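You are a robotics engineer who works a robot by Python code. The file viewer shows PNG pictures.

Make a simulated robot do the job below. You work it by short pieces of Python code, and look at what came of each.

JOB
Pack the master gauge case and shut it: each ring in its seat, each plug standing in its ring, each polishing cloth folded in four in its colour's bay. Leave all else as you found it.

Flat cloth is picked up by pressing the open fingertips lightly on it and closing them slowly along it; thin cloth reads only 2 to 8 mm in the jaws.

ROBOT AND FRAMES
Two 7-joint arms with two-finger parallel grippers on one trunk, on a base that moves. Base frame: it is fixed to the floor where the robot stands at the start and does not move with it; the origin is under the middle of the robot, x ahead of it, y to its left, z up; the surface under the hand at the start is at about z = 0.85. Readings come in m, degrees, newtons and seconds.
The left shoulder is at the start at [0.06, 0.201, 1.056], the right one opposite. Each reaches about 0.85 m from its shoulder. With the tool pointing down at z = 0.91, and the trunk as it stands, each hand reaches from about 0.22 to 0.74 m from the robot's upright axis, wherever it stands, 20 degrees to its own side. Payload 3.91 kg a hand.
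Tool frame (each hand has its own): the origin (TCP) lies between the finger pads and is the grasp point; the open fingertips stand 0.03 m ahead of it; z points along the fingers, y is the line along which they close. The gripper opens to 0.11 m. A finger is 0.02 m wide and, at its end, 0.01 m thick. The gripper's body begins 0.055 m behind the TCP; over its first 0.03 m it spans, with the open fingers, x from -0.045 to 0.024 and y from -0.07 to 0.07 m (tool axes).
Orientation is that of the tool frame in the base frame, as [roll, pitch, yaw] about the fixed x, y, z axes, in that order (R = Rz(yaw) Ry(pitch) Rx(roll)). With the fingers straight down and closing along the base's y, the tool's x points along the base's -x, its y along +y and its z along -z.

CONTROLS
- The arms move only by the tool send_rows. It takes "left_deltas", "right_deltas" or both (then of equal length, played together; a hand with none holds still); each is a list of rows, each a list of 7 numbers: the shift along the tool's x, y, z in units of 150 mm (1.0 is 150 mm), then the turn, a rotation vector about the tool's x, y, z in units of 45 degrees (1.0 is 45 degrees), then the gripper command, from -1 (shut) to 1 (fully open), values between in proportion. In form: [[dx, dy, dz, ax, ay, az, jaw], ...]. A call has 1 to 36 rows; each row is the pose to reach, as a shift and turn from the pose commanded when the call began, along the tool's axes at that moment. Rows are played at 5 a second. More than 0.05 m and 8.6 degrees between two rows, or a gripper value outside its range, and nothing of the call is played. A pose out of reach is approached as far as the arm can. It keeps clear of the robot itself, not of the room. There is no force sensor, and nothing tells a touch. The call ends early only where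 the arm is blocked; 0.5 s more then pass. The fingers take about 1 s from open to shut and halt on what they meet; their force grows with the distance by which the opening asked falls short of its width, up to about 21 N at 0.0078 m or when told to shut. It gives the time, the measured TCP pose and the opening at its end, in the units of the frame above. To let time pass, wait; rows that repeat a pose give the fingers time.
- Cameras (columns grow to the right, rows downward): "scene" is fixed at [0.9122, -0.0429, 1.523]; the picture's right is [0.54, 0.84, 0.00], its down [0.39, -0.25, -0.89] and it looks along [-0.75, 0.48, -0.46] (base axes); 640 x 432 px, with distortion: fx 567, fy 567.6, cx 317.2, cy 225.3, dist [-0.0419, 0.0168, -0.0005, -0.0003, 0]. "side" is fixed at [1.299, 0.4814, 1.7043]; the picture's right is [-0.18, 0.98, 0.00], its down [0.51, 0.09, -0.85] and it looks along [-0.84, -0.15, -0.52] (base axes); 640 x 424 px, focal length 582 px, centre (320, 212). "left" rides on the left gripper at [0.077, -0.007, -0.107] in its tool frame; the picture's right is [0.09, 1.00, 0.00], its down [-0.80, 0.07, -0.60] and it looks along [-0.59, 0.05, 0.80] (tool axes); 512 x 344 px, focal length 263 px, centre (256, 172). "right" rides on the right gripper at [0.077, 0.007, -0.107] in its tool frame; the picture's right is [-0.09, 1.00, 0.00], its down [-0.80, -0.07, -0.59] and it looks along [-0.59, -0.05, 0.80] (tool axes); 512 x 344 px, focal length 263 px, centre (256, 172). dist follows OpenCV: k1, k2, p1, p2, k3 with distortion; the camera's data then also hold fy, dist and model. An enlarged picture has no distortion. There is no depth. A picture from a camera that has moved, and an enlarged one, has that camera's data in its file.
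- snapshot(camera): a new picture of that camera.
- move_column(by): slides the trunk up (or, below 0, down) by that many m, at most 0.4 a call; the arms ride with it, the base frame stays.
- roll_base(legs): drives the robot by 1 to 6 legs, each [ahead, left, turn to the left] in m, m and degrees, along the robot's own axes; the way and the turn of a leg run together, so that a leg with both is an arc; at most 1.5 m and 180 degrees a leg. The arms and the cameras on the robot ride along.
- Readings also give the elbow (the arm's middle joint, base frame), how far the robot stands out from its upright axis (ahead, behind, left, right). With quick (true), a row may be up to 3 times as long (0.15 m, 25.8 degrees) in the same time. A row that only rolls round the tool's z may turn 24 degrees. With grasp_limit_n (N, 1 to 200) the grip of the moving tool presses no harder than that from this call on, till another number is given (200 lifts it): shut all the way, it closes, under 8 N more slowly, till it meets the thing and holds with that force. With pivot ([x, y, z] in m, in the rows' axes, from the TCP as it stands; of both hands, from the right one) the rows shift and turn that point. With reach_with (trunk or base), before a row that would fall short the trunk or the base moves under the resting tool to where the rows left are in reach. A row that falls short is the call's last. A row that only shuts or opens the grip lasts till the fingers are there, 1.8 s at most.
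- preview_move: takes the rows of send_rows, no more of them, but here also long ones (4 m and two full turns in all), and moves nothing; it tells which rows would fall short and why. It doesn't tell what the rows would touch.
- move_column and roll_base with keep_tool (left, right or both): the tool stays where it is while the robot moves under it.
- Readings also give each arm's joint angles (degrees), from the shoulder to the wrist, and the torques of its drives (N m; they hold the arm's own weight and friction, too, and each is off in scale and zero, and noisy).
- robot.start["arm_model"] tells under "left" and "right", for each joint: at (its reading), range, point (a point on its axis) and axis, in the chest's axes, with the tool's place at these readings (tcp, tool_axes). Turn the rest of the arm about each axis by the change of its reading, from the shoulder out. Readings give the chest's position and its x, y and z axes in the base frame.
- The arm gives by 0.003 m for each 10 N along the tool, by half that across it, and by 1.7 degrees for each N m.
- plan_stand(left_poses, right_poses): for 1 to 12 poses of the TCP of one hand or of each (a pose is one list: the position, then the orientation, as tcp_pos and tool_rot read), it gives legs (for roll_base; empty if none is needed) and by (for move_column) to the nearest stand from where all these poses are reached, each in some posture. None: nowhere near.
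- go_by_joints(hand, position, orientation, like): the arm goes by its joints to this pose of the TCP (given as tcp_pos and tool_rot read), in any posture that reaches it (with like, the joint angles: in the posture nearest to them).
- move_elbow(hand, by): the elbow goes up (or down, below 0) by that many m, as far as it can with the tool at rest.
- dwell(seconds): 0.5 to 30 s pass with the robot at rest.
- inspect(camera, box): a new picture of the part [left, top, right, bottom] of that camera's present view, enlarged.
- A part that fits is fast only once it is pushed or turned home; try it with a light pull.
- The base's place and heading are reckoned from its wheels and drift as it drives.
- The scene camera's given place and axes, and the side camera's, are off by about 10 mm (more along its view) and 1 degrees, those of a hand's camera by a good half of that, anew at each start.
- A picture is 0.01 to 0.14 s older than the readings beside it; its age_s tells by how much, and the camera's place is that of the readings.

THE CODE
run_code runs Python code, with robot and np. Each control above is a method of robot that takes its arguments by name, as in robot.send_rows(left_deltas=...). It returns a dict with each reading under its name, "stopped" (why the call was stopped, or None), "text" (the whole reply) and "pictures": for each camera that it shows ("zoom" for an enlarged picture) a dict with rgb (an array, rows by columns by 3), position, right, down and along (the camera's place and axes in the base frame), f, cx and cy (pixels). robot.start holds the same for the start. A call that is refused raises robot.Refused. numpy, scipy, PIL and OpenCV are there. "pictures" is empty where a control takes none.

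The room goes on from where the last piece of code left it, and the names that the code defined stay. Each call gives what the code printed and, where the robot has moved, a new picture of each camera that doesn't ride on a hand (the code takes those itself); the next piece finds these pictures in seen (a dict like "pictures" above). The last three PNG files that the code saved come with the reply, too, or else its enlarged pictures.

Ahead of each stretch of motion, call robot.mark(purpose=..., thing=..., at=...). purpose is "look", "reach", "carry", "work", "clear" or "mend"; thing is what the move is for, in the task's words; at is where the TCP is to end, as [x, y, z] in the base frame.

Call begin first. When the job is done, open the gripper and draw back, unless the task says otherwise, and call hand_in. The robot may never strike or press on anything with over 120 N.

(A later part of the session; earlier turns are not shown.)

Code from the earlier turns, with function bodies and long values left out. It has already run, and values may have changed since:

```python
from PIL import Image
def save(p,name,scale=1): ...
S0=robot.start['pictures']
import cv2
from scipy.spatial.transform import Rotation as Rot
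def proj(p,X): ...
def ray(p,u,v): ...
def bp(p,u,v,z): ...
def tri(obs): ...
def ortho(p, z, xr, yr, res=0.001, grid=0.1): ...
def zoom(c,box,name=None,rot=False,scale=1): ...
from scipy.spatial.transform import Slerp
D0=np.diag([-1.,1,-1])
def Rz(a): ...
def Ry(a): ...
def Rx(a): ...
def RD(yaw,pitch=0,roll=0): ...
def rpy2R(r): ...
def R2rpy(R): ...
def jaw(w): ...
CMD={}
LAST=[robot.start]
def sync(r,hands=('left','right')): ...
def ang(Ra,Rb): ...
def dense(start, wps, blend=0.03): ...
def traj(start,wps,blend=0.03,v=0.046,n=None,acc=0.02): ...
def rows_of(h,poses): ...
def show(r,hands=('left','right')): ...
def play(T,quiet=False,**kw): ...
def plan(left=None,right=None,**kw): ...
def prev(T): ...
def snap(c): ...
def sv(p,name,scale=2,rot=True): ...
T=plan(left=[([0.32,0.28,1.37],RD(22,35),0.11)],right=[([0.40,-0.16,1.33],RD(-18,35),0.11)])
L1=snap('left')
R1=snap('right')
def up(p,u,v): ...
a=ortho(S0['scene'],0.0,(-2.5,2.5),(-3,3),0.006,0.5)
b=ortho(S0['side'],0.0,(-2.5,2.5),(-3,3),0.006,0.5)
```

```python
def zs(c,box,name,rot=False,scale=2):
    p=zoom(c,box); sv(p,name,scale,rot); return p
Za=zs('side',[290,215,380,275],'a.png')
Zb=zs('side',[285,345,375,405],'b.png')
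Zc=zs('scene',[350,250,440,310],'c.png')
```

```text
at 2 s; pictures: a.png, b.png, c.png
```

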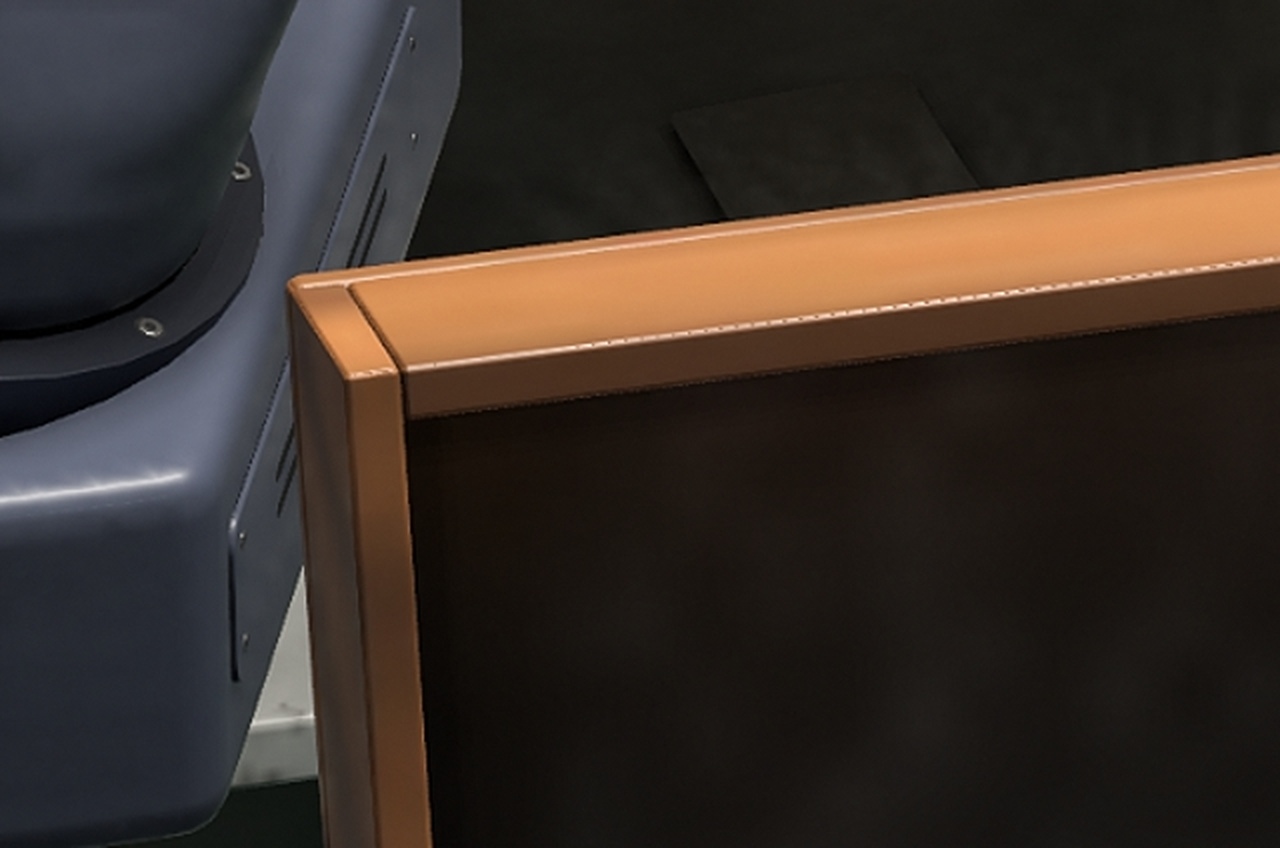

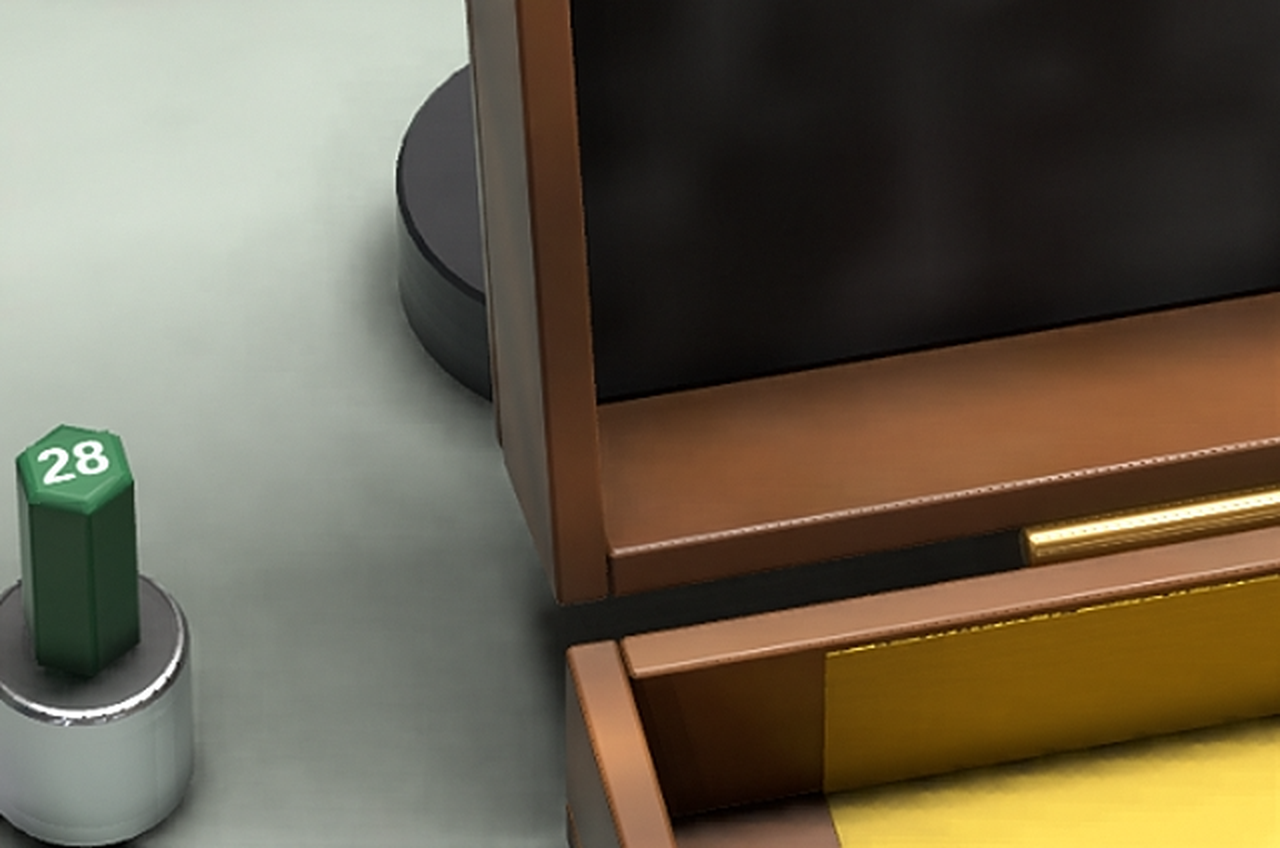

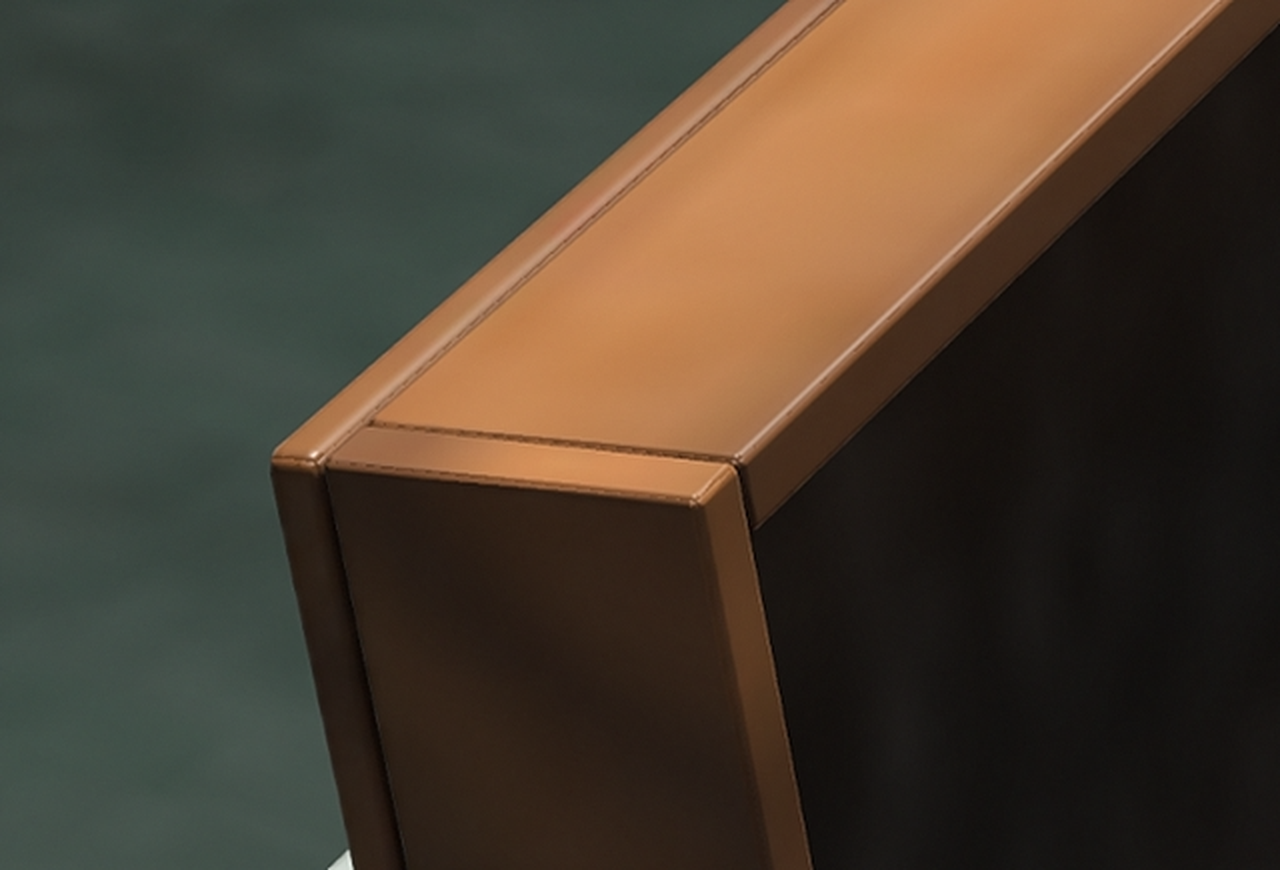

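```python
TH=22.0
def uw(X):
    X=np.asarray(X,float); return (X@Rz(TH)).round(4)
def xy(u,w,z=0): return Rz(TH)@np.array([u,w,z],float)
def o2(p,u,v): return (p,u/2,v/2)
def o2r(p,u,v): return (p,512-u/2,344-v/2)
sd,sc,l0,r0=S0['side'],S0['scene'],S0['left'],S0['right']
pts=dict(
lid_in_R=[o2(Za,346,379),o2(Zc,700,503),o2r(L1,546,540)],
lid_out_R=[o2(Za,287,279),o2(Zc,270,460),o2r(L1,545,588)],
lid_in_L=[o2(sd,1173,413),o2(sc,1075,305)],
lid_out_L=[o2(sd,1148,404),o2(sc,1032,306)],
lid_bot_L=[o2(sd,1156,686),o2(sc,1099,585)],
tray_back_L=[o2(sd,1158,695),o2(sc,1105,591)],
lid_bot_out_R=[o2(Zb,498,447),o2(l0,474,348),o2(r0,881,172)],
tray_back_R=[o2(Zb,567,649),o2(r0,880,207)],
hand_R=[o2(sd,851,444),o2(sc,913,430),o2r(L1,248,543)],
hand_L=[o2(sd,954,432),o2(sc,965,382),o2r(L1,108,532)],
p28top=[o2(Zb,75,463),o2(l0,426,389),o2(r0,820,238)],
p32top=[o2(sd,473,797),o2(l0,355,427),o2(r0,701,316)],
pA_top=[o2(sd,333,687),o2(l0,171,339),o2(r0,485,215)],
ring28=[o2(sd,491,689),o2(r0,667,98)],
ring32=[o2(l0,479,295),o2(r0,907,85)],
ringS=[o2(sd,175,778),o2(l0,109,385),o2(r0,377,310)],
)
for k,o in pts.items():
    X,e=tri(o); print(k,uw(X),e)
```

```text
lid_in_R [0.5924 0.1183 1.1573] [array([ 11.1, -12.4]), array([ 0.6, 19.2]), array([-1.,  0.])]
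lid_out_R [0.5546 0.1176 1.1477] [array([  7.6, -14.5]), array([ 9.9, 16.9]), array([-1.3, -1. ])]
lid_in_L [0.6056 0.6097 1.1738] [array([ 0.2, -1.7]), array([0.4, 1.6])]
lid_out_L [0.5688 0.611  1.1633] [array([ 0.3, -2.3]), array([0.5, 2.3])]
lid_bot_L [0.6742 0.618  0.9025] [array([-0. , -0.1]), array([0. , 0.1])]
tray_back_L [0.6812 0.6169 0.8982] [array([ 0.1, -0.4]), array([0.1, 0.4])]
lid_bot_out_R [0.6242 0.1208 0.8706] [array([ 7.6, -9.5]), array([ 0.6, -0.8]), array([-2.7,  2.3])]
tray_back_R [0.657  0.1225 0.8653] [array([ 5.4, -3.3]), array([-1.1,  0.4])]
hand_R [0.5693 0.3269 1.1546] [array([ 3.1, -1.4]), array([-3.3,  2.6]), array([-2.4,  1.9])]
hand_L [0.5682 0.4273 1.1549] [array([ 4.1, -1.9]), array([-4.3,  2.8]), array([-4. ,  2.1])]
p28top [0.6423 0.0603 0.8992] [array([ 3. , -7.1]), array([ 0.7, -0.9]), array([-1.5,  1.8])]
p32top [ 0.6722 -0.042   0.9002] [array([-1.3, -0.2]), array([ 0.5, -0.8]), array([0.9, 0.6])]
pA_top [ 0.5031 -0.1669  0.8965] [array([-2.7, -0.8]), array([ 0.8, -1.3]), array([2.7, 0.4])]
ring28 [ 0.4958 -0.0096  0.8536] [array([ 0.1, -0.1]), array([-0.2,  0.1])]
ring32 [0.5618 0.1469 0.8716] [array([-0.1, -0.2]), array([0.1, 0.2])]
ringS [ 0.5539 -0.3155  0.8611] [array([-3.5, -1.7]), array([ 0.9, -1.5]), array([2.9, 0.4])]
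at 2 s; pictures: none, as the robot has not moved
```

```python
def cam_of(r,h):
    return np.array(r[h+'_tcp_pos']),rpy2R(r[h+'_tool_rot'])
Rg=RD(TH+3,22)
ring=xy(0.562,0.147,0.86)
pre=ring-Rg[:,2]*0.17
T=plan(right=[(xy(0.42,0.0,1.14),RD(TH,24),0.10),(pre,Rg,0.092)],blend=0.08)
prev(T)
T2=plan(right=[(xy(0.42,0.0,1.14),RD(TH,24),0.10),(pre,Rg,0.092),(ring-Rg[:,2]*0.03,Rg,0.092)],blend=0.0)
prev(T2); print(LAST[0]['left_elbow'],LAST[0]['right_elbow'],LAST[0]['stands out'],pre)
```

```text
15 rows: every row is in reach
18 rows: every row is in reach
[-0.0557, 0.2255, 1.3712] [0.0637, -0.3069, 1.3791] [0.442, 0.287, 0.348, 0.386] [0.40829365 0.31991128 1.01762126]
at 2 s; pictures: scene, side
```

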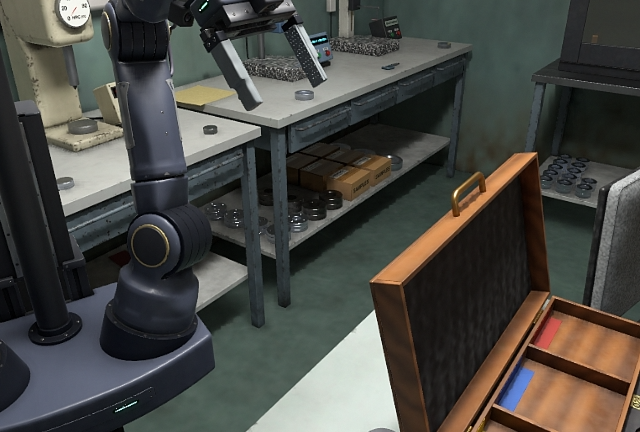

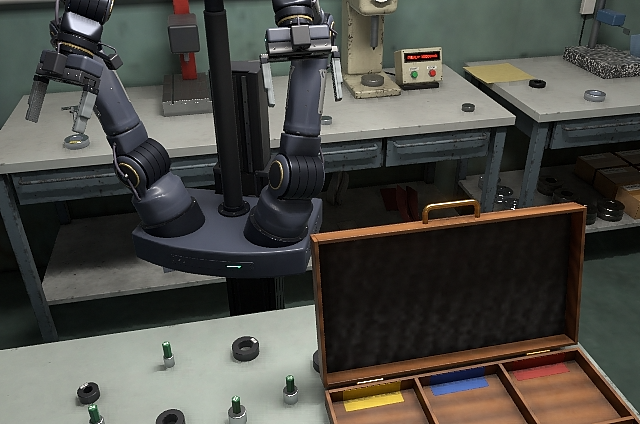

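```python
def hires(c,k=3,region=None):
    base=snap(c); H,W=base['rgb'].shape[:2]
    x0,y0,x1,y1=region if region else (0,0,W,H)
    out=dict(base); out.pop('dist',None); out.pop('fy',None)
    out['f']=base['f']*k; out['cx']=base['cx']*k; out['cy']=base['cy']*k
    img=cv2.resize(base['rgb'],(W*k,H*k),interpolation=cv2.INTER_CUBIC)
    tw,th=W//k,H//k
    xs=np.linspace(x0,max(x0,x1-tw),int(np.ceil((x1-x0-tw)/(tw-6)))+1 if x1-x0>tw else 1)
    ys=np.linspace(y0,max(y0,y1-th),int(np.ceil((y1-y0-th)/(th-6)))+1 if y1-y0>th else 1)
    for x in xs:
        for y in ys:
            x=int(min(x,W-tw));y=int(min(y,H-th))
            z=zoom(c,[x,y,x+tw,y+th]); s=out['f']/z['f']
            M=np.array([[s,0,out['cx']-s*z['cx']+0.5*s-0.5],[0,s,out['cy']-s*z['cy']+0.5*s-0.5]])
            w=cv2.warpAffine(z['rgb'],M,(W*k,H*k),flags=cv2.INTER_CUBIC)
            m=cv2.warpAffine(np.full(z['rgb'].shape[:2],255,np.uint8),M,(W*k,H*k)); m=cv2.erode(m,np.ones((5,5),np.uint8))>250
            img[m]=w[m]
    out['rgb']=img; out['cam']=c; out['k']=k
    return out
import time
t0=time.time(); HR1=hires('right',3,(0,0,512,235)); HL1=hires('left',3,(0,0,512,235)); print(time.time()-t0)
T=plan(right=[(xy(0.42,-0.04,1.06),RD(TH,24),0.10),(pre,Rg,0.092)],blend=0.08)
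robot.mark(purpose='reach',thing='ring 32 behind the lid',at=list(ring))
play(T)
HR2=hires('right',3,(0,0,512,235)); sv(HR2,'r.png',1,False)
```

```text
22.38132953643799
t=6.3 stopped=None
 right pos [0.4085, 0.3186, 1.0187] rot [180.0, 22.1, -155.0] gap 0.0920 err_mm [ 0.2 -1.3  1.1] 0.1deg q [-66.4, 67.1, -11.7, 53.6, -13.4, 59.6, 40.2]
at 6 s; pictures: scene, side, r.png
```

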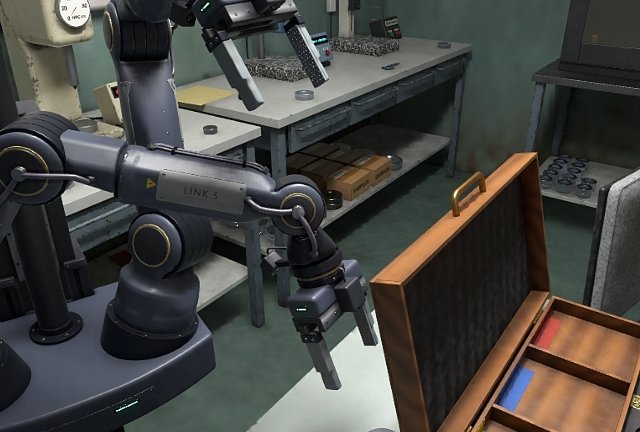

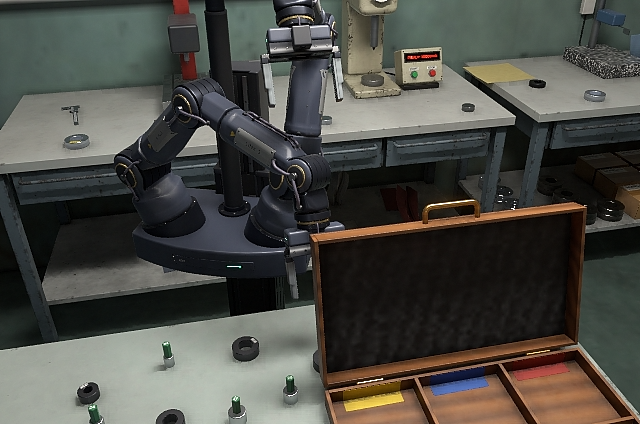

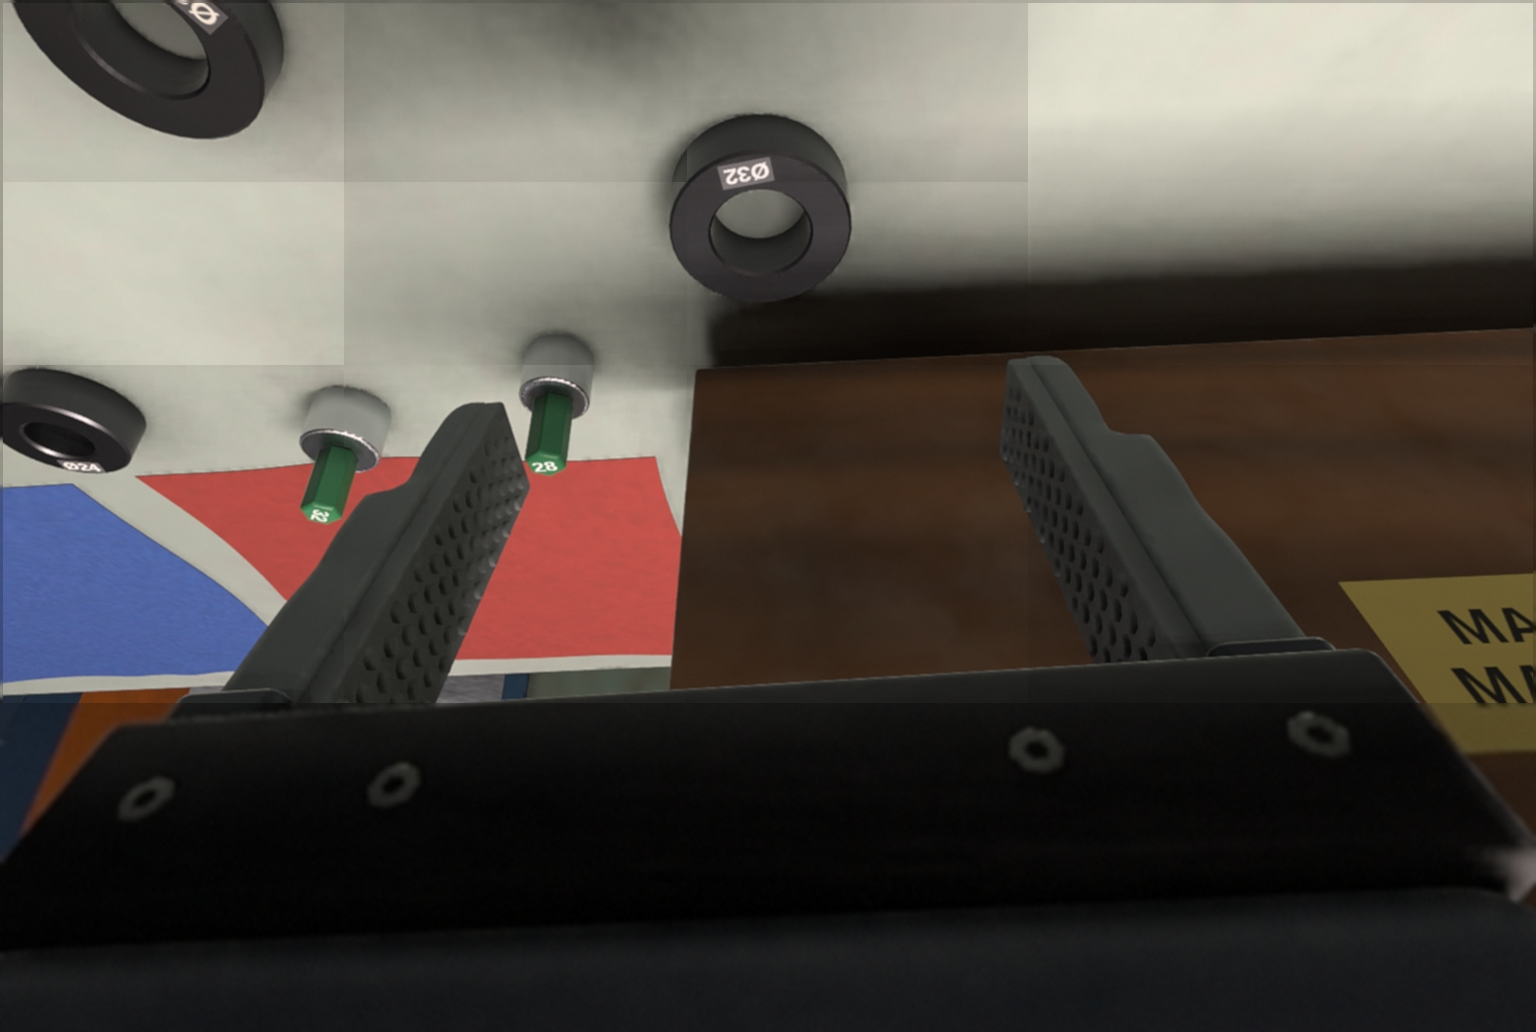

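```python
def crop(p,box,name,scale=1):
    im=Image.fromarray(p['rgb']).crop(box); im.resize((int(im.width*scale),int(im.height*scale)),Image.LANCZOS).save(name)
crop(HR1,(0,0,1536,720),'a.png'); crop(HL1,(0,0,1536,720),'b.png')
HS=hires('side',3,(40,300,340,424)); crop(HS,(120,900,1060,1272),'c.png',1.5)
```

```text
at 6 s; pictures: a.png, b.png, c.png
```

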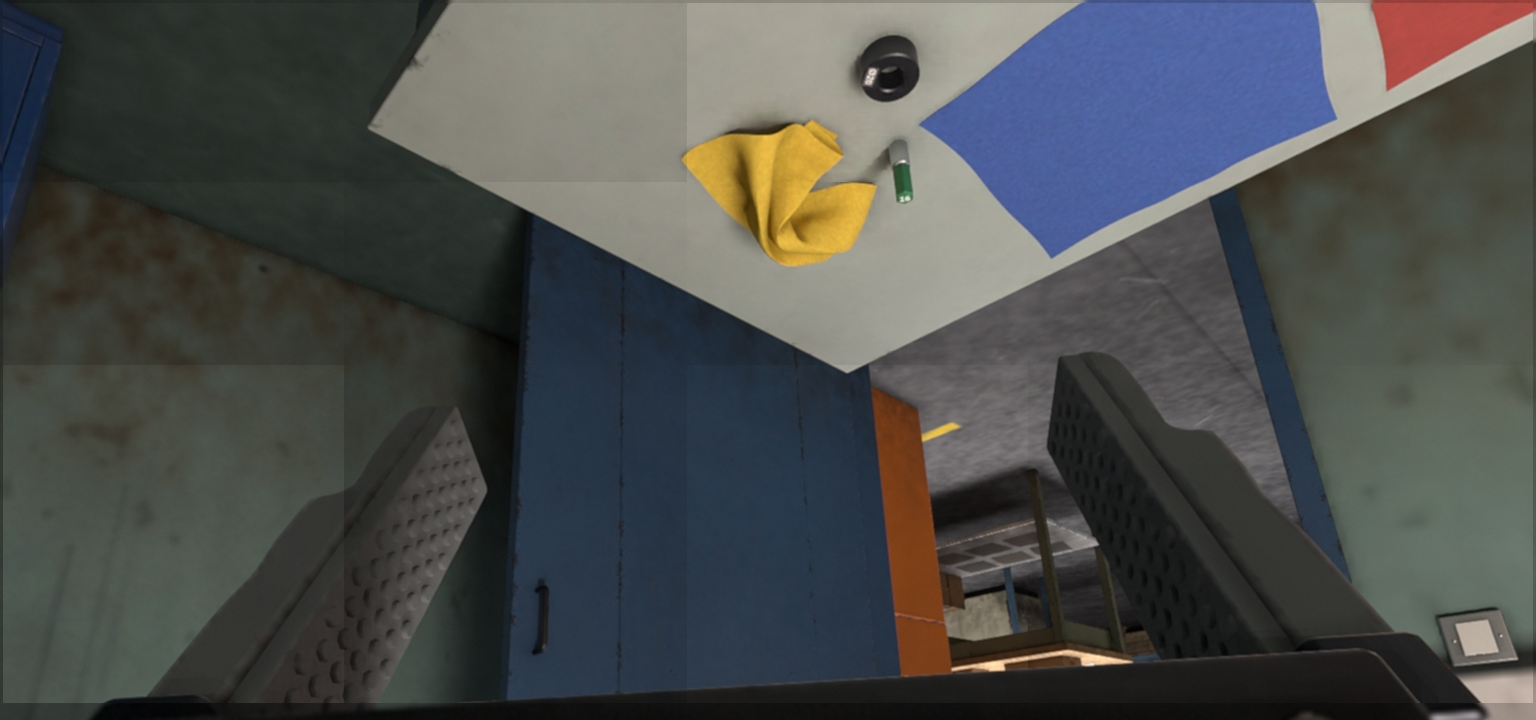

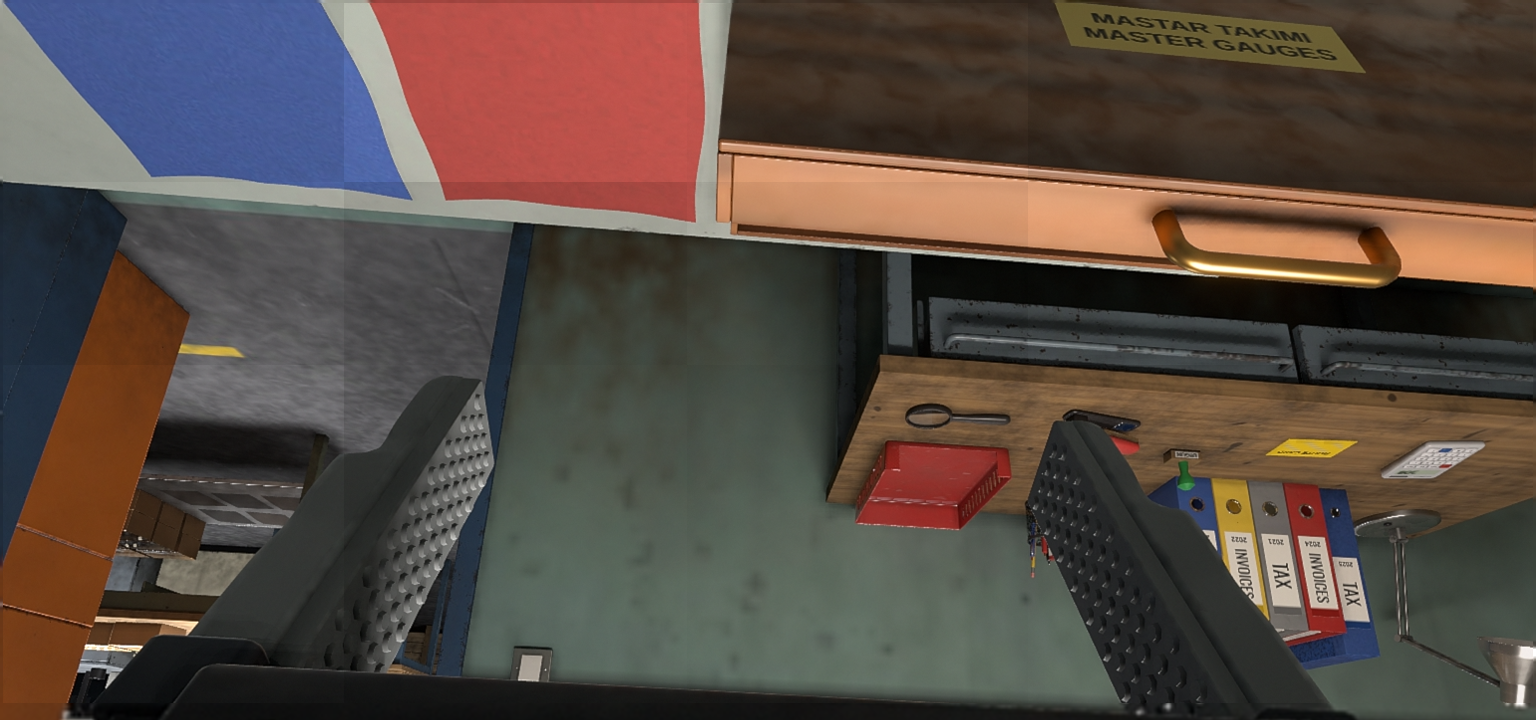

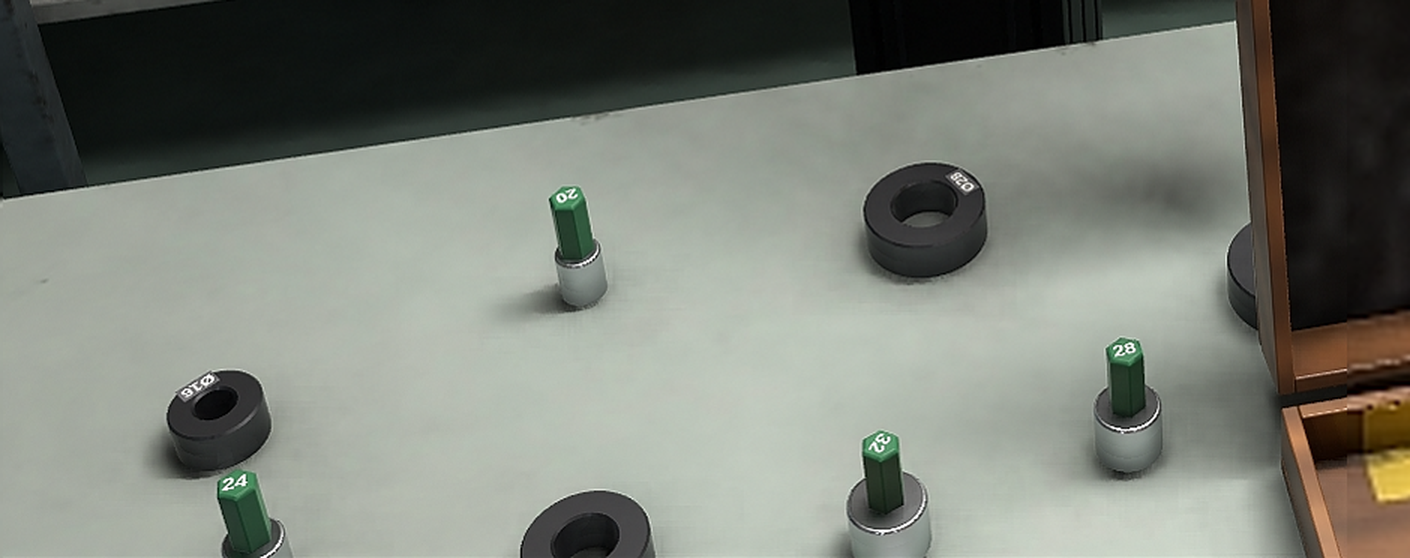

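```python
for p,c in ((sd,'side'),(sc,'scene'),(l0,'left'),(r0,'right'),(Za,'side'),(Zb,'side'),(Zc,'scene'),(L1,'left'),(R1,'right')): p['cam']=c
def sheet(items,name,half=20,mag=5,cols=7):
    tiles=[]
    for lab,p,u,v in items:
        h=half*max(1,p['f']/790) if p['f']>790 else half*max(p['f']/790,0.5)
        m=half*mag/h; S=2*half*mag
        M=np.array([[m,0,S/2-m*(u-0.5)-0.5],[0,m,S/2-m*(v-0.5)-0.5]])
        t=cv2.warpAffine(p['rgb'],M,(S,S),flags=cv2.INTER_CUBIC)
        t=np.clip((t/255.)**0.7*255,0,255).astype(np.uint8)
        for a,b in (((S//2-30,S//2),(S//2-8,S//2)),((S//2+8,S//2),(S//2+30,S//2)),((S//2,S//2-30),(S//2,S//2-8)),((S//2,S//2+8),(S//2,S//2+30))): cv2.line(t,a,b,(255,0,255),1)
        cv2.circle(t,(S//2,S//2),1,(255,0,255),-1)
        cv2.putText(t,'%s x%.1f'%(lab,m),(2,12),0,0.42,(255,255,0),1); tiles.append(t)
    while len(tiles)%cols: tiles.append(np.zeros_like(tiles[0]))
    Image.fromarray(np.vstack([np.hstack(tiles[i:i+cols]) for i in range(0,len(tiles),cols)])).save(name)
def oS(u,v): return (HS,120+u/1.5,900+v/1.5)
OBS=dict(
B1=[(HR1,918,125),o2(r0,355,454)],
B2=[(HR1,1052,258),(HL1,150,177)],
B3=[(HR1,1337,119),(HL1,412,199)],
B4=[(HR2,74,484),o2(r0,549,379)],
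Rd1=[(HR2,135,477),o2(r0,578,364),o2(l0,292,440)],
Rd2=[(HR1,1387,91),(HL1,446,199)],
Rd4=[(HR2,656,456),o2(r0,835,266)],
p28=[(HR2,545,466),oS(1125,349),o2(l0,426,389),o2(r0,820,238)],
p32=[(HR2,320,515),oS(880,442),o2(l0,355,427)],
p20=[oS(567,196),o2(l0,171,339),o2(r0,485,215)],
lab32=[(HR2,747,173),o2(l0,469,281),o2(r0,899,54)],
lab24=[(HR2,82,467),o2(r0,572,347)],
lab28=[oS(961,181),o2(r0,689,76),o2(l0,327,270)],
lab16=[oS(198,385),o2(r0,364,305)],
lab20=[(HR1,870,76),o2(r0,310,414)],
lidbo=[(HR2,696,370),o2(Zb,498,447),o2(l0,474,348),o2(r0,881,172)],
lidin=[o2(Za,346,379),o2(Zc,700,503),(HL1,717,221)],
lidout=[o2(Za,287,279),o2(Zc,270,460),(HL1,719,141)],
lidinL=[o2(sd,1173,413),o2(sc,1075,305)],
lidbotL=[o2(sd,1156,686),o2(sc,1099,585)],
ymark=[(HR1,960,426),(HL1,244,357)],
ocorner=[(HR1,919,409),(HL1,189,315)],
switch=[(HR1,1475,636),(HL1,531,666)],
)
sheet([(k,)+o for k,l in OBS.items() for o in l][:28],'a.png'); sheet([(k,)+o for k,l in OBS.items() for o in l][28:],'b.png')
FIN=[('R1a',HR1,457,406),('R1b',HR1,487,490),('R1c',HR1,1059,357),('R1d',HR1,1047,446),('R2a',HR2,502,402),('R2b',HR2,529,488),('R2c',HR2,1009,360),('R2d',HR2,1001,452),('L1a',HL1,482,379),('L1b',HL1,494,466),('L1c',HL1,1056,420),('L1d',HL1,1027,503)]
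sheet(FIN,'c.png',cols=4)
```

```text
at 6 s; pictures: a.png, b.png, c.png
```

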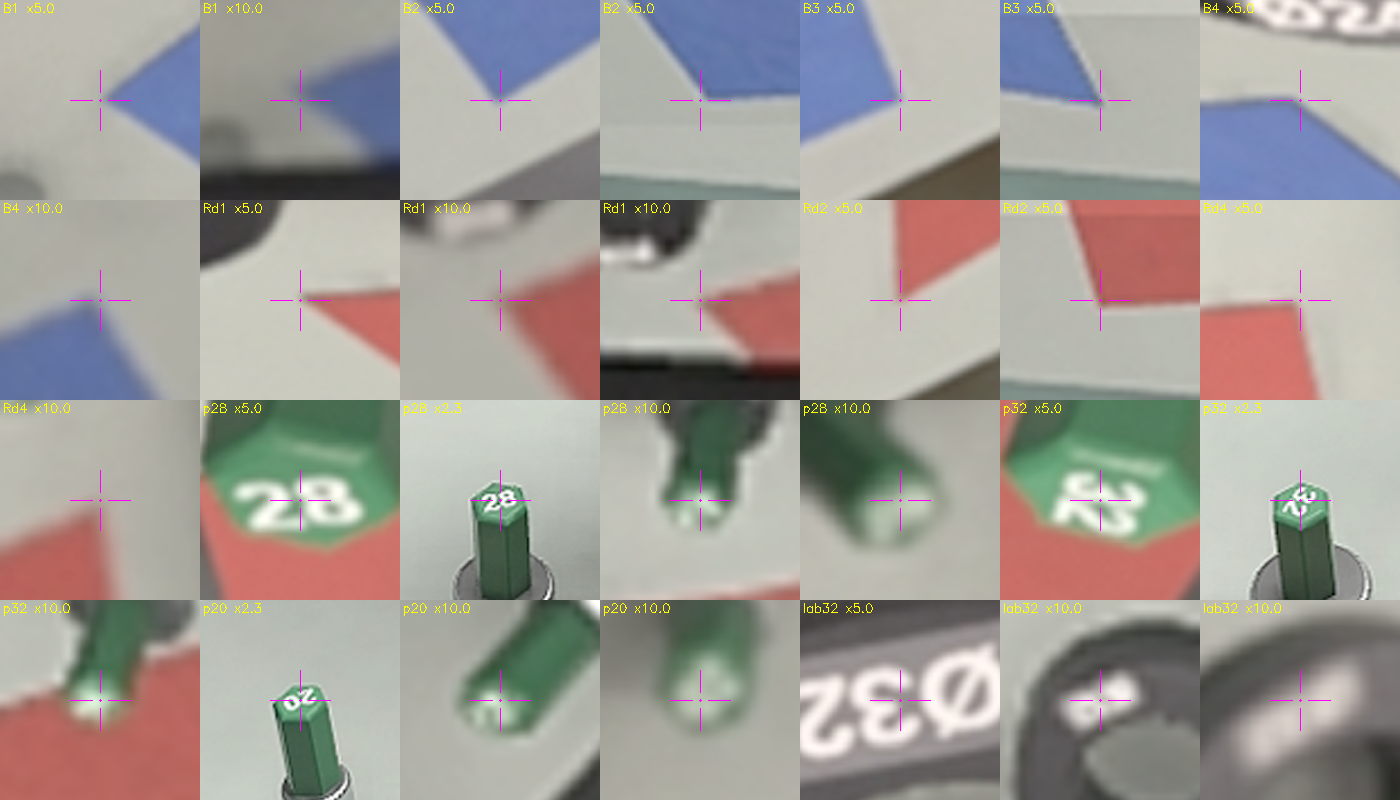

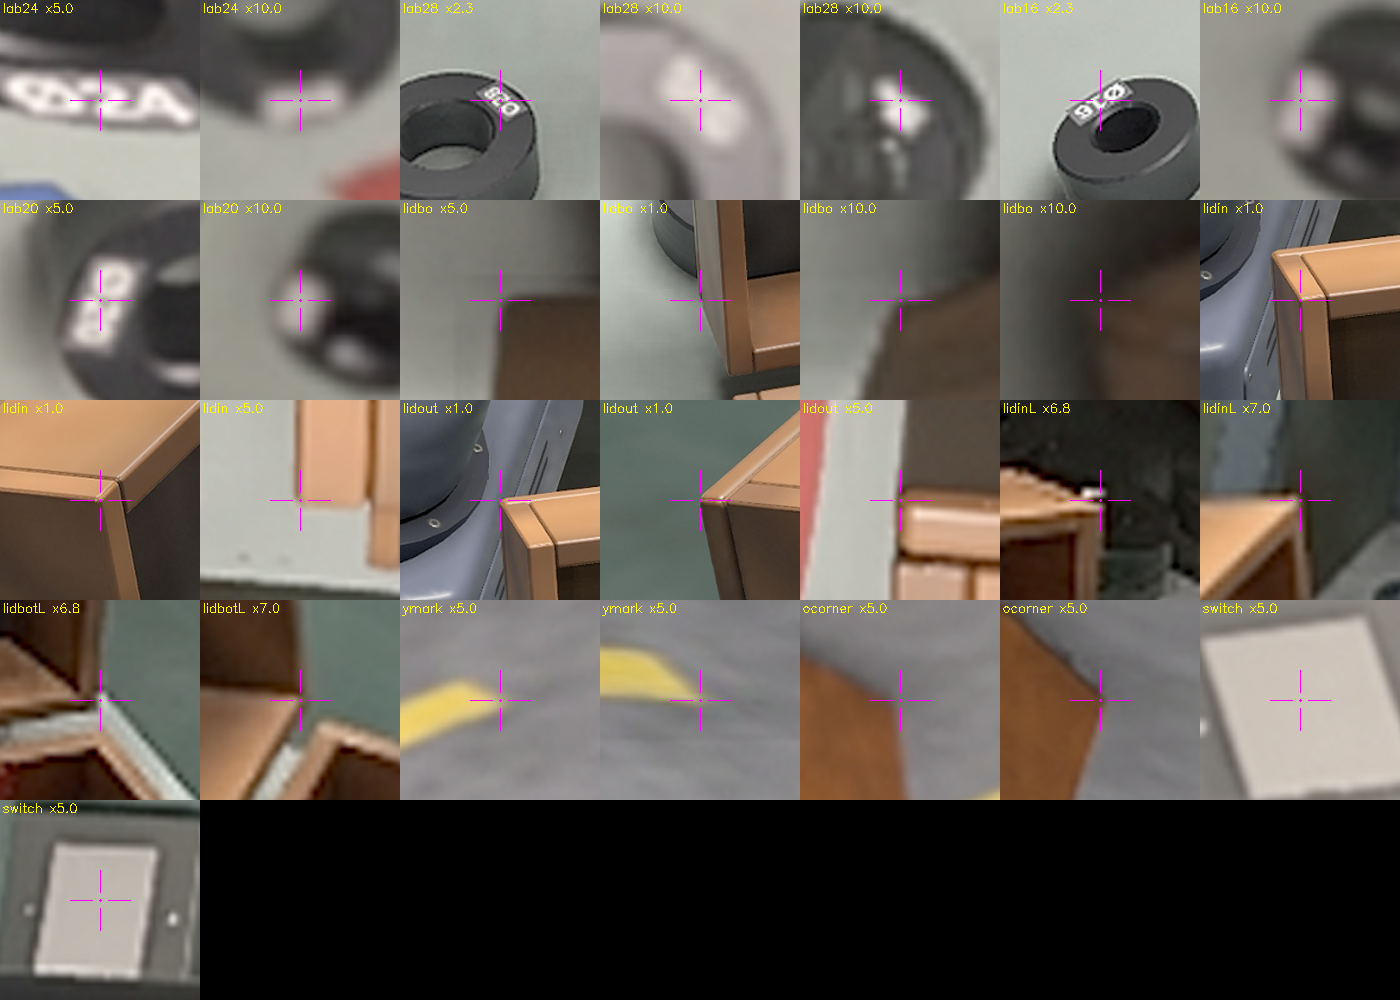

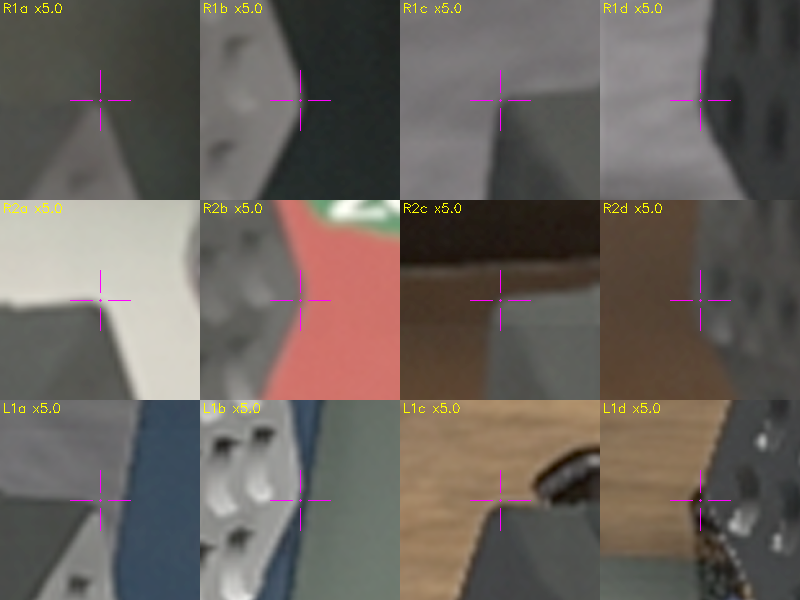

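```python
from scipy.optimize import least_squares
def Rc(p): return np.stack([p['right'],p['down'],p['along']],1)
MS={'left':[],'right':[]}
def addmount(r,h,p):
    t,R=cam_of(r,h); MS[h].append((R.T@(p['position']-t),R.T@Rc(p)))
addmount(robot.start,'left',l0);addmount(robot.start,'right',r0)
rr=robot.snapshot(camera='right'); print(rr.keys())
addmount(LAST[0],'right',HR2); addmount(LAST[0],'left',snap('left'))
for h in MS:
    for t,R in MS[h]: print(h,t.round(4),R.round(4).tolist())
```

```text
dict_keys(['stopped', 'text', 'taken', 'pictures'])
left [ 0.0777 -0.0061 -0.1061] [[0.0878, -0.8017, -0.5913], [0.9961, 0.0698, 0.0534], [-0.0016, -0.5938, 0.8047]]
left [ 0.0792 -0.0058 -0.1064] [[0.0891, -0.8003, -0.5929], [0.996, 0.0704, 0.0546], [-0.0019, -0.5954, 0.8034]]
right [ 0.0769  0.0071 -0.1058] [[-0.0877, -0.8011, -0.5922], [0.9961, -0.0703, -0.0524], [0.0003, -0.5945, 0.8041]]
right [ 0.0781  0.007  -0.1072] [[-0.0883, -0.8002, -0.5932], [0.996, -0.0712, -0.0522], [-0.0005, -0.5955, 0.8034]]
at 6 s; pictures: none, as the robot has not moved
```

```python
def orth(M):
    U,_,V=np.linalg.svd(M); return U@V
MT={'right':(np.array([0.0774,0.0068,-0.1066]),orth(np.array([[-0.088,-0.8010,-0.5922],[0.9961,-0.0705,-0.0523],[0,-0.5945,0.8041]])))}
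Fm=np.diag([1,-1,1]); MT['left']=(Fm@MT['right'][0],Fm@MT['right'][1]@np.diag([-1,1,1]))
CAL={c:np.zeros(6) for c in ('left','right','side','scene')}
def corr(p,x=None,extra=None):
    x=CAL[p['cam']] if x is None else x
    if extra is not None: x=x+extra
    q=dict(p); R=Rc(p); R2=R@Rot.from_rotvec(np.radians(x[3:])).as_matrix()
    q['position']=p['position']+R@x[:3]; q['right'],q['down'],q['along']=R2.T; return q
def toolcam(p):
    q=dict(p); t,R=MT[p['cam']]; q['position']=t; q['right'],q['down'],q['along']=R.T; return q
FOBS=[(HR1,.11,+1,-1,457,406),(HR1,.11,-1,-1,487,490),(HR1,.11,1,1,1059,357),(HR1,.11,-1,1,1047,446),(HR2,.092,1,-1,502,403),(HR2,.092,-1,-1,530,487),(HR2,.092,1,1,1007,360),(HR2,.092,-1,1,1000,450),(HL1,.11,1,-1,482,379.5),(HL1,.11,-1,-1,494,466),(HL1,.11,1,1,1054,421),(HL1,.11,-1,1,1025,503)]
TABLE=['B1','B2','B3','B4','Rd1','Rd2','Rd4']
def BA(OBS,FOBS,TABLE,FLOOR=(),verbose=True,pn=(0.0005,0.07),links=None):
    cams=['left','right','side','scene']; names=list(OBS)
    pics=[]
    for l in OBS.values():
        for o in l:
            if o[0]['cam'] in('left','right') and not any(np.allclose(o[0]['position'],q) for q in pics): pics.append(o[0]['position'])
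    def pid(p):
        for i,q in enumerate(pics):
            if np.allclose(p['position'],q): return i
        return None
    ids={k:[pid(o[0]) for o in l] for k,l in OBS.items()}
    X0=[tri([(corr(p),u,v) for p,u,v in OBS[k]])[0] for k in names]
    x0=np.concatenate([np.concatenate([CAL[c] for c in cams]),[0.01,0,0.03,0.851],np.zeros(6*len(pics)),np.ravel(X0)])
    def res(x,detail=False):
        C={c:x[6*i:6*i+6] for i,c in enumerate(cams)}; a,dl,zt,tz=x[24:28]; E=x[28:28+6*len(pics)].reshape(-1,6); X=x[28+6*len(pics):].reshape(-1,3)
        r=[];D={}
        for c in cams:
            s=(0.004,0.4) if c in('left','right') else (0.008,0.7); r+=list(C[c][:3]/s[0])+list(C[c][3:]/s[1])
        r+=[(a-0.01)/0.001,dl/0.001,(zt-0.03)/0.001,(tz-0.851)/0.005]
        r+=list((E[:,:3]/pn[0]).ravel())+list((E[:,3:]/pn[1]).ravel())
        for k,Xk in zip(names,X):
            D[k]=[]
            for (p,u,v),i in zip(OBS[k],ids[k]):
                e=proj(corr(p,C[p['cam']],E[i] if i is not None else None),Xk)-[u,v]
                s=0.5 if p['f']<600 else (1.0 if p['f']<2000 else 3)
                r+=list(e/s); D[k].append(np.round(e,1).tolist())
            if k in TABLE: r.append((Xk[2]-tz)/0.0007)
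            if k in FLOOR: r.append(Xk[2]/0.003)
        D['fin']=[]
        for p,g,sx,sy,u,v in FOBS:
            e=proj(corr(toolcam(p),C[p['cam']]),[sx*a,sy*(g/2+dl),zt])-[u,v]; r+=list(e/1.5); D['fin'].append(np.round(e,1).tolist())
        return (C,(a,dl,zt,tz),dict(zip(names,X)),D,E) if detail else np.array(r)
    s=least_squares(res,x0,loss='soft_l1',f_scale=2,x_scale='jac')
    C,par,X,D,E=res(s.x,True); cov=np.sqrt(np.diag(np.linalg.inv(s.jac.T@s.jac)))
    if verbose:
        for i,c in enumerate(cams): print(c,(C[c][:3]*1000).round(1),C[c][3:].round(2),'+-',(cov[6*i:6*i+3]*1000).round(1),cov[6*i+3:6*i+6].round(2))
        print('a,dl,zt,tz',np.round(par,4),cov[24:28].round(4))
        for k in names: print(k,uw(X[k]),D[k])
        print(D['fin']); print((E[:,:3]*1000).round(1).tolist(),E[:,3:].round(2).tolist())
    return C,par,X
OBS['switch']=[(HR1,1475,637),(HL1,530,668)]
OBS['Rd4']=[(HR2,655.5,456.7),o2(r0,835,268)]
C,par,PX=BA(OBS,FOBS,TABLE,FLOOR=('ymark','ocorner'))
```

```text
left [-0.1 -4.9 -2.5] [-0.22 -0.05  0.22] +- [0.5 0.7 1.3] [0.16 0.14 0.12]
right [ 2.3 -2.   5.7] [-0.1  -0.04  0.16] +- [0.4 0.7 1.3] [0.18 0.14 0.08]
side [ 5.1 -9.2 -7.6] [ 0.18 -0.19  0.38] +- [4.7 7.  4.9] [0.36 0.25 0.22]
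scene [-2.6 -0.3  9.8] [ 0.24 -0.35  0.23] +- [5.6 4.3 6.8] [0.4  0.48 0.48]
a,dl,zt,tz [9.600e-03 6.000e-04 3.000e-02 8.492e-01] [0.0001 0.0005 0.0009 0.0018]
B1 [ 0.7137 -0.4713  0.8491] [[0.7, 0.5], [-0.4, -0.4]]
B2 [ 0.9769 -0.4766  0.8494] [[-0.9, 0.0], [0.8, -0.2]]
B3 [ 0.9795 -0.2149  0.8492] [[-0.2, -0.6], [-0.1, 0.7]]
B4 [ 0.7134 -0.2085  0.8491] [[0.1, 0.6], [-0.3, -0.5]]
Rd1 [ 0.7088 -0.1735  0.8495] [[0.6, 0.1], [-0.8, -0.0], [-0.1, -0.4]]
Rd2 [ 0.9751 -0.1787  0.8492] [[-0.1, -0.6], [-0.2, 0.7]]
Rd4 [0.7136 0.0878 0.8488] [[-0.3, 0.5], [0.2, -0.3]]
p28 [0.636  0.0594 0.9065] [[0.3, -0.7], [-0.7, -0.4], [0.1, 0.4], [0.2, 0.4]]
p32 [ 0.6635 -0.0418  0.9068] [[0.3, 0.2], [-0.2, -0.0], [-0.3, -0.3]]
p20 [ 0.4974 -0.1644  0.9056] [[-0.7, 0.3], [-0.2, 0.8], [0.5, -0.9]]
lab32 [0.5404 0.1428 0.8693] [[-0.6, -0.1], [0.6, -0.5], [0.4, 0.2]]
lab24 [ 0.6726 -0.1644  0.8689] [[-0.1, -0.3], [0.3, 0.3]]
lab28 [0.4862 0.0074 0.8691] [[0.5, 0.4], [0.2, 0.0], [-0.8, -0.1]]
lab16 [ 0.5374 -0.32    0.8678] [[0.2, 0.1], [-0.2, 0.1]]
lab20 [ 0.6269 -0.4598  0.868 ] [[-0.2, -0.7], [0.0, 0.7]]
lidbo [0.6186 0.1193 0.8773] [[0.6, -0.1], [0.2, -1.6], [-0.1, 0.3], [-0.6, 0.1]]
lidin [0.5815 0.1198 1.1605] [[2.5, 0.8], [-1.3, 0.2], [-0.3, 0.2]]
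lidout [0.5423 0.1196 1.1502] [[0.7, -0.9], [1.3, -0.2], [-0.3, -0.3]]
lidinL [0.5883 0.6267 1.1694] [[0.0, -0.2], [0.0, 0.2]]
lidbotL [0.6567 0.6334 0.8933] [[-0.0, 0.1], [-0.0, -0.1]]
ymark [ 3.0269e+00 -1.6954e+00 -3.0000e-04] [[0.7, 0.4], [-0.4, -0.4]]
ocorner [ 2.7443e+00 -1.7200e+00  4.0000e-04] [[-0.8, 0.5], [0.7, -0.3]]
switch [ 2.0762 -0.2766  1.2011] [[0.0, 0.4], [0.1, -0.5]]
[[-1.2, -0.0], [-0.1, 0.3], [-0.1, -1.0], [-0.9, 1.3], [0.8, -0.9], [0.6, -0.1], [1.2, 0.2], [-0.7, 0.9], [-0.1, 0.4], [0.3, -1.2], [-0.4, 1.5], [1.3, -1.5]]
[[-0.2, -0.3, -0.1], [0.1, -0.1, -0.1], [-0.2, 0.1, 0.2], [0.3, -0.0, 0.3], [-0.4, 0.1, -0.2]] [[0.01, -0.04, -0.04], [0.02, -0.03, 0.06], [-0.01, 0.05, 0.01], [-0.02, 0.1, -0.03], [-0.01, -0.11, -0.01]]
at 6 s; pictures: none, as the robot has not moved
```

```python
from scipy.ndimage import map_coordinates, gaussian_filter
CAL.update(C); TZ=0.8495
def circ(c,r,z,a,R=None):
    P_=np.stack([r*np.cos(a),r*np.sin(a),np.full_like(a,z)],-1)
    if R is not None: P_=P_@R.T
    return P_+c
def edges(p,fn,a,w=8,sign=0,gray=None):
    g=gray if gray is not None else gaussian_filter(p['rgb'].astype(float).mean(2),0.8)
    uv=proj(p,fn(a,0)); un=proj(p,fn(a,0.0005))-uv; t=proj(p,fn(a+0.01,0))-uv; t/=np.linalg.norm(t,axis=1)[:,None]
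    n=np.stack([t[:,1],-t[:,0]],1); n*=np.sign((n*un).sum(1))[:,None]
    s=np.arange(-w,w+0.01,0.25); Q=uv[:,None]+s[None,:,None]*n[:,None]
    I=map_coordinates(g,[Q[...,1]-0.5,Q[...,0]-0.5],order=1,mode='nearest'); d=np.gradient(I,axis=1)*4
    d=np.abs(d) if sign==0 else d*sign
    i=d.argmax(1); st=d.max(1)
    return uv+s[i][:,None]*n,n,st
def fit_arcs(p,c0,arcs,free_r=True,w=(12,6,4),minst=2.0,name=None,freez=False,R=None):
    # arcs: (rkey, dr, z, a0, a1, sign), angles from the direction away from the camera; c0=[x,y,z], radii dict in c0[3]
    p=corr(p); c=np.array(c0[:3],float); rad=dict(c0[3]); keys=list(rad)
    g=gaussian_filter(p['rgb'].astype(float).mean(2),0.8); Rm=np.eye(3) if R is None else R
    for ww in w:
        d=Rm.T@(c-p['position']); az=np.arctan2(d[1],d[0]); E=[]
        for rk,dr,z,a0,a1,sg in arcs:
            a=az+np.radians(np.arange(a0,a1,4.0))
            q,n,st=edges(p,lambda a,e:circ(c,rad[rk]+dr+e,z,a,R),a,ww,sg,g); ok=st>minst
            E.append((rk,dr,z,a[ok],q[ok],n[ok]))
        def res(x):
            cc=np.array([x[0],x[1],x[2] if freez else c[2]]); rr={k:(x[3+i] if free_r else rad[k]) for i,k in enumerate(keys)}
            return np.concatenate([((proj(p,circ(cc,rr[rk]+dr,z,a,R))-q)*n).sum(1) for rk,dr,z,a,q,n in E]+[1e-3*(x[2:]-x0[2:])])
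        x0=np.array(list(c)+[rad[k] for k in keys]); s=least_squares(res,x0,loss='cauchy',f_scale=0.7,x_scale=0.001)
        c=np.array([s.x[0],s.x[1],s.x[2] if freez else c[2]])
        if free_r: rad={k:s.x[3+i] for i,k in enumerate(keys)}
    med=np.median(np.abs(s.fun))
    uv=proj(p,circ(c,max(rad.values())*1.5,0.01,np.linspace(0,6.28,30),R)); lo=uv.min(0)-10; hi=uv.max(0)+10; m=380/max(hi-lo)
    t=cv2.warpAffine(p['rgb'],np.array([[m,0,-m*(lo[0]-0.5)-0.5],[0,m,-m*(lo[1]-0.5)-0.5]]),(380,380),flags=cv2.INTER_CUBIC); t=np.clip((t/255.)**0.7*255,0,255).astype(np.uint8)
    for rk,dr,z,a,q,n in E:
        for x in (proj(p,circ(c,rad[rk]+dr,z,a,R))-lo)*m: cv2.circle(t,(int(x[0]),int(x[1])),1,(0,255,0),-1)
        for x in (q-lo)*m: t[int(np.clip(x[1],0,379)),int(np.clip(x[0],0,379))]=(255,0,0)
    if name: cv2.putText(t,name,(2,14),0,0.5,(255,255,0),1)
    TILES.append(t)
    return c,{k:round(v,5) for k,v in rad.items()},round(med,2)
TILES=[]
def tiles(name='t.png',cols=4):
    T_=list(TILES); TILES.clear(); cols=min(cols,len(T_))
    while len(T_)%cols: T_.append(np.zeros_like(T_[0]))
    Image.fromarray(np.vstack([np.hstack(T_[i:i+cols]) for i in range(0,len(T_),cols)])).save(name)
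RING=[('o',-0.0004,0.0198,-85,85,1),('o',-0.0002,0.0005,100,260,1),('i',0,0.0005,-45,45,-1),('i',0.0002,0.0198,140,220,-1)]
c=bp(corr(HR2),760,228,TZ+0.02); c[2]=TZ
c32,rad,med=fit_arcs(HR2,list(c)+[dict(o=0.03,i=0.0165)],RING); print(uw(c32),rad,med)
print([ (uw(a),b,c_) for a,b,c_ in [fit_arcs(p,list(c32)+[rad],RING[:2],w=(4,2),free_r=False) for p in (r0,l0)]])
for nm,(u,v),ro,ri in (('28',(120+925/1.5,900+204/1.5),0.027,0.0145),('16',(120+215/1.5,900+404/1.5),0.021,0.0085)):
    c=bp(corr(HS),u,v,TZ+0.02); c[2]=TZ; a,b,m=fit_arcs(HS,list(c)+[dict(o=ro)],RING[:2]); print(nm,uw(a),b,m)
tiles()
```

```text
[0.5633 0.1457 0.8495] {'o': np.float64(0.03011), 'i': np.float64(0.01692)} 0.24
[(array([0.5656, 0.1454, 0.8495]), {'o': np.float64(0.03011), 'i': np.float64(0.01692)}, np.float64(0.27)), (array([0.5649, 0.1465, 0.8495]), {'o': np.float64(0.03011), 'i': np.float64(0.01692)}, np.float64(0.22))]
28 [ 0.4971 -0.0107  0.8495] {'o': np.float64(0.02737)} 0.24
16 [ 0.5512 -0.3117  0.8495] {'o': np.float64(0.01899)} 0.26
at 6 s; pictures: t.png
```

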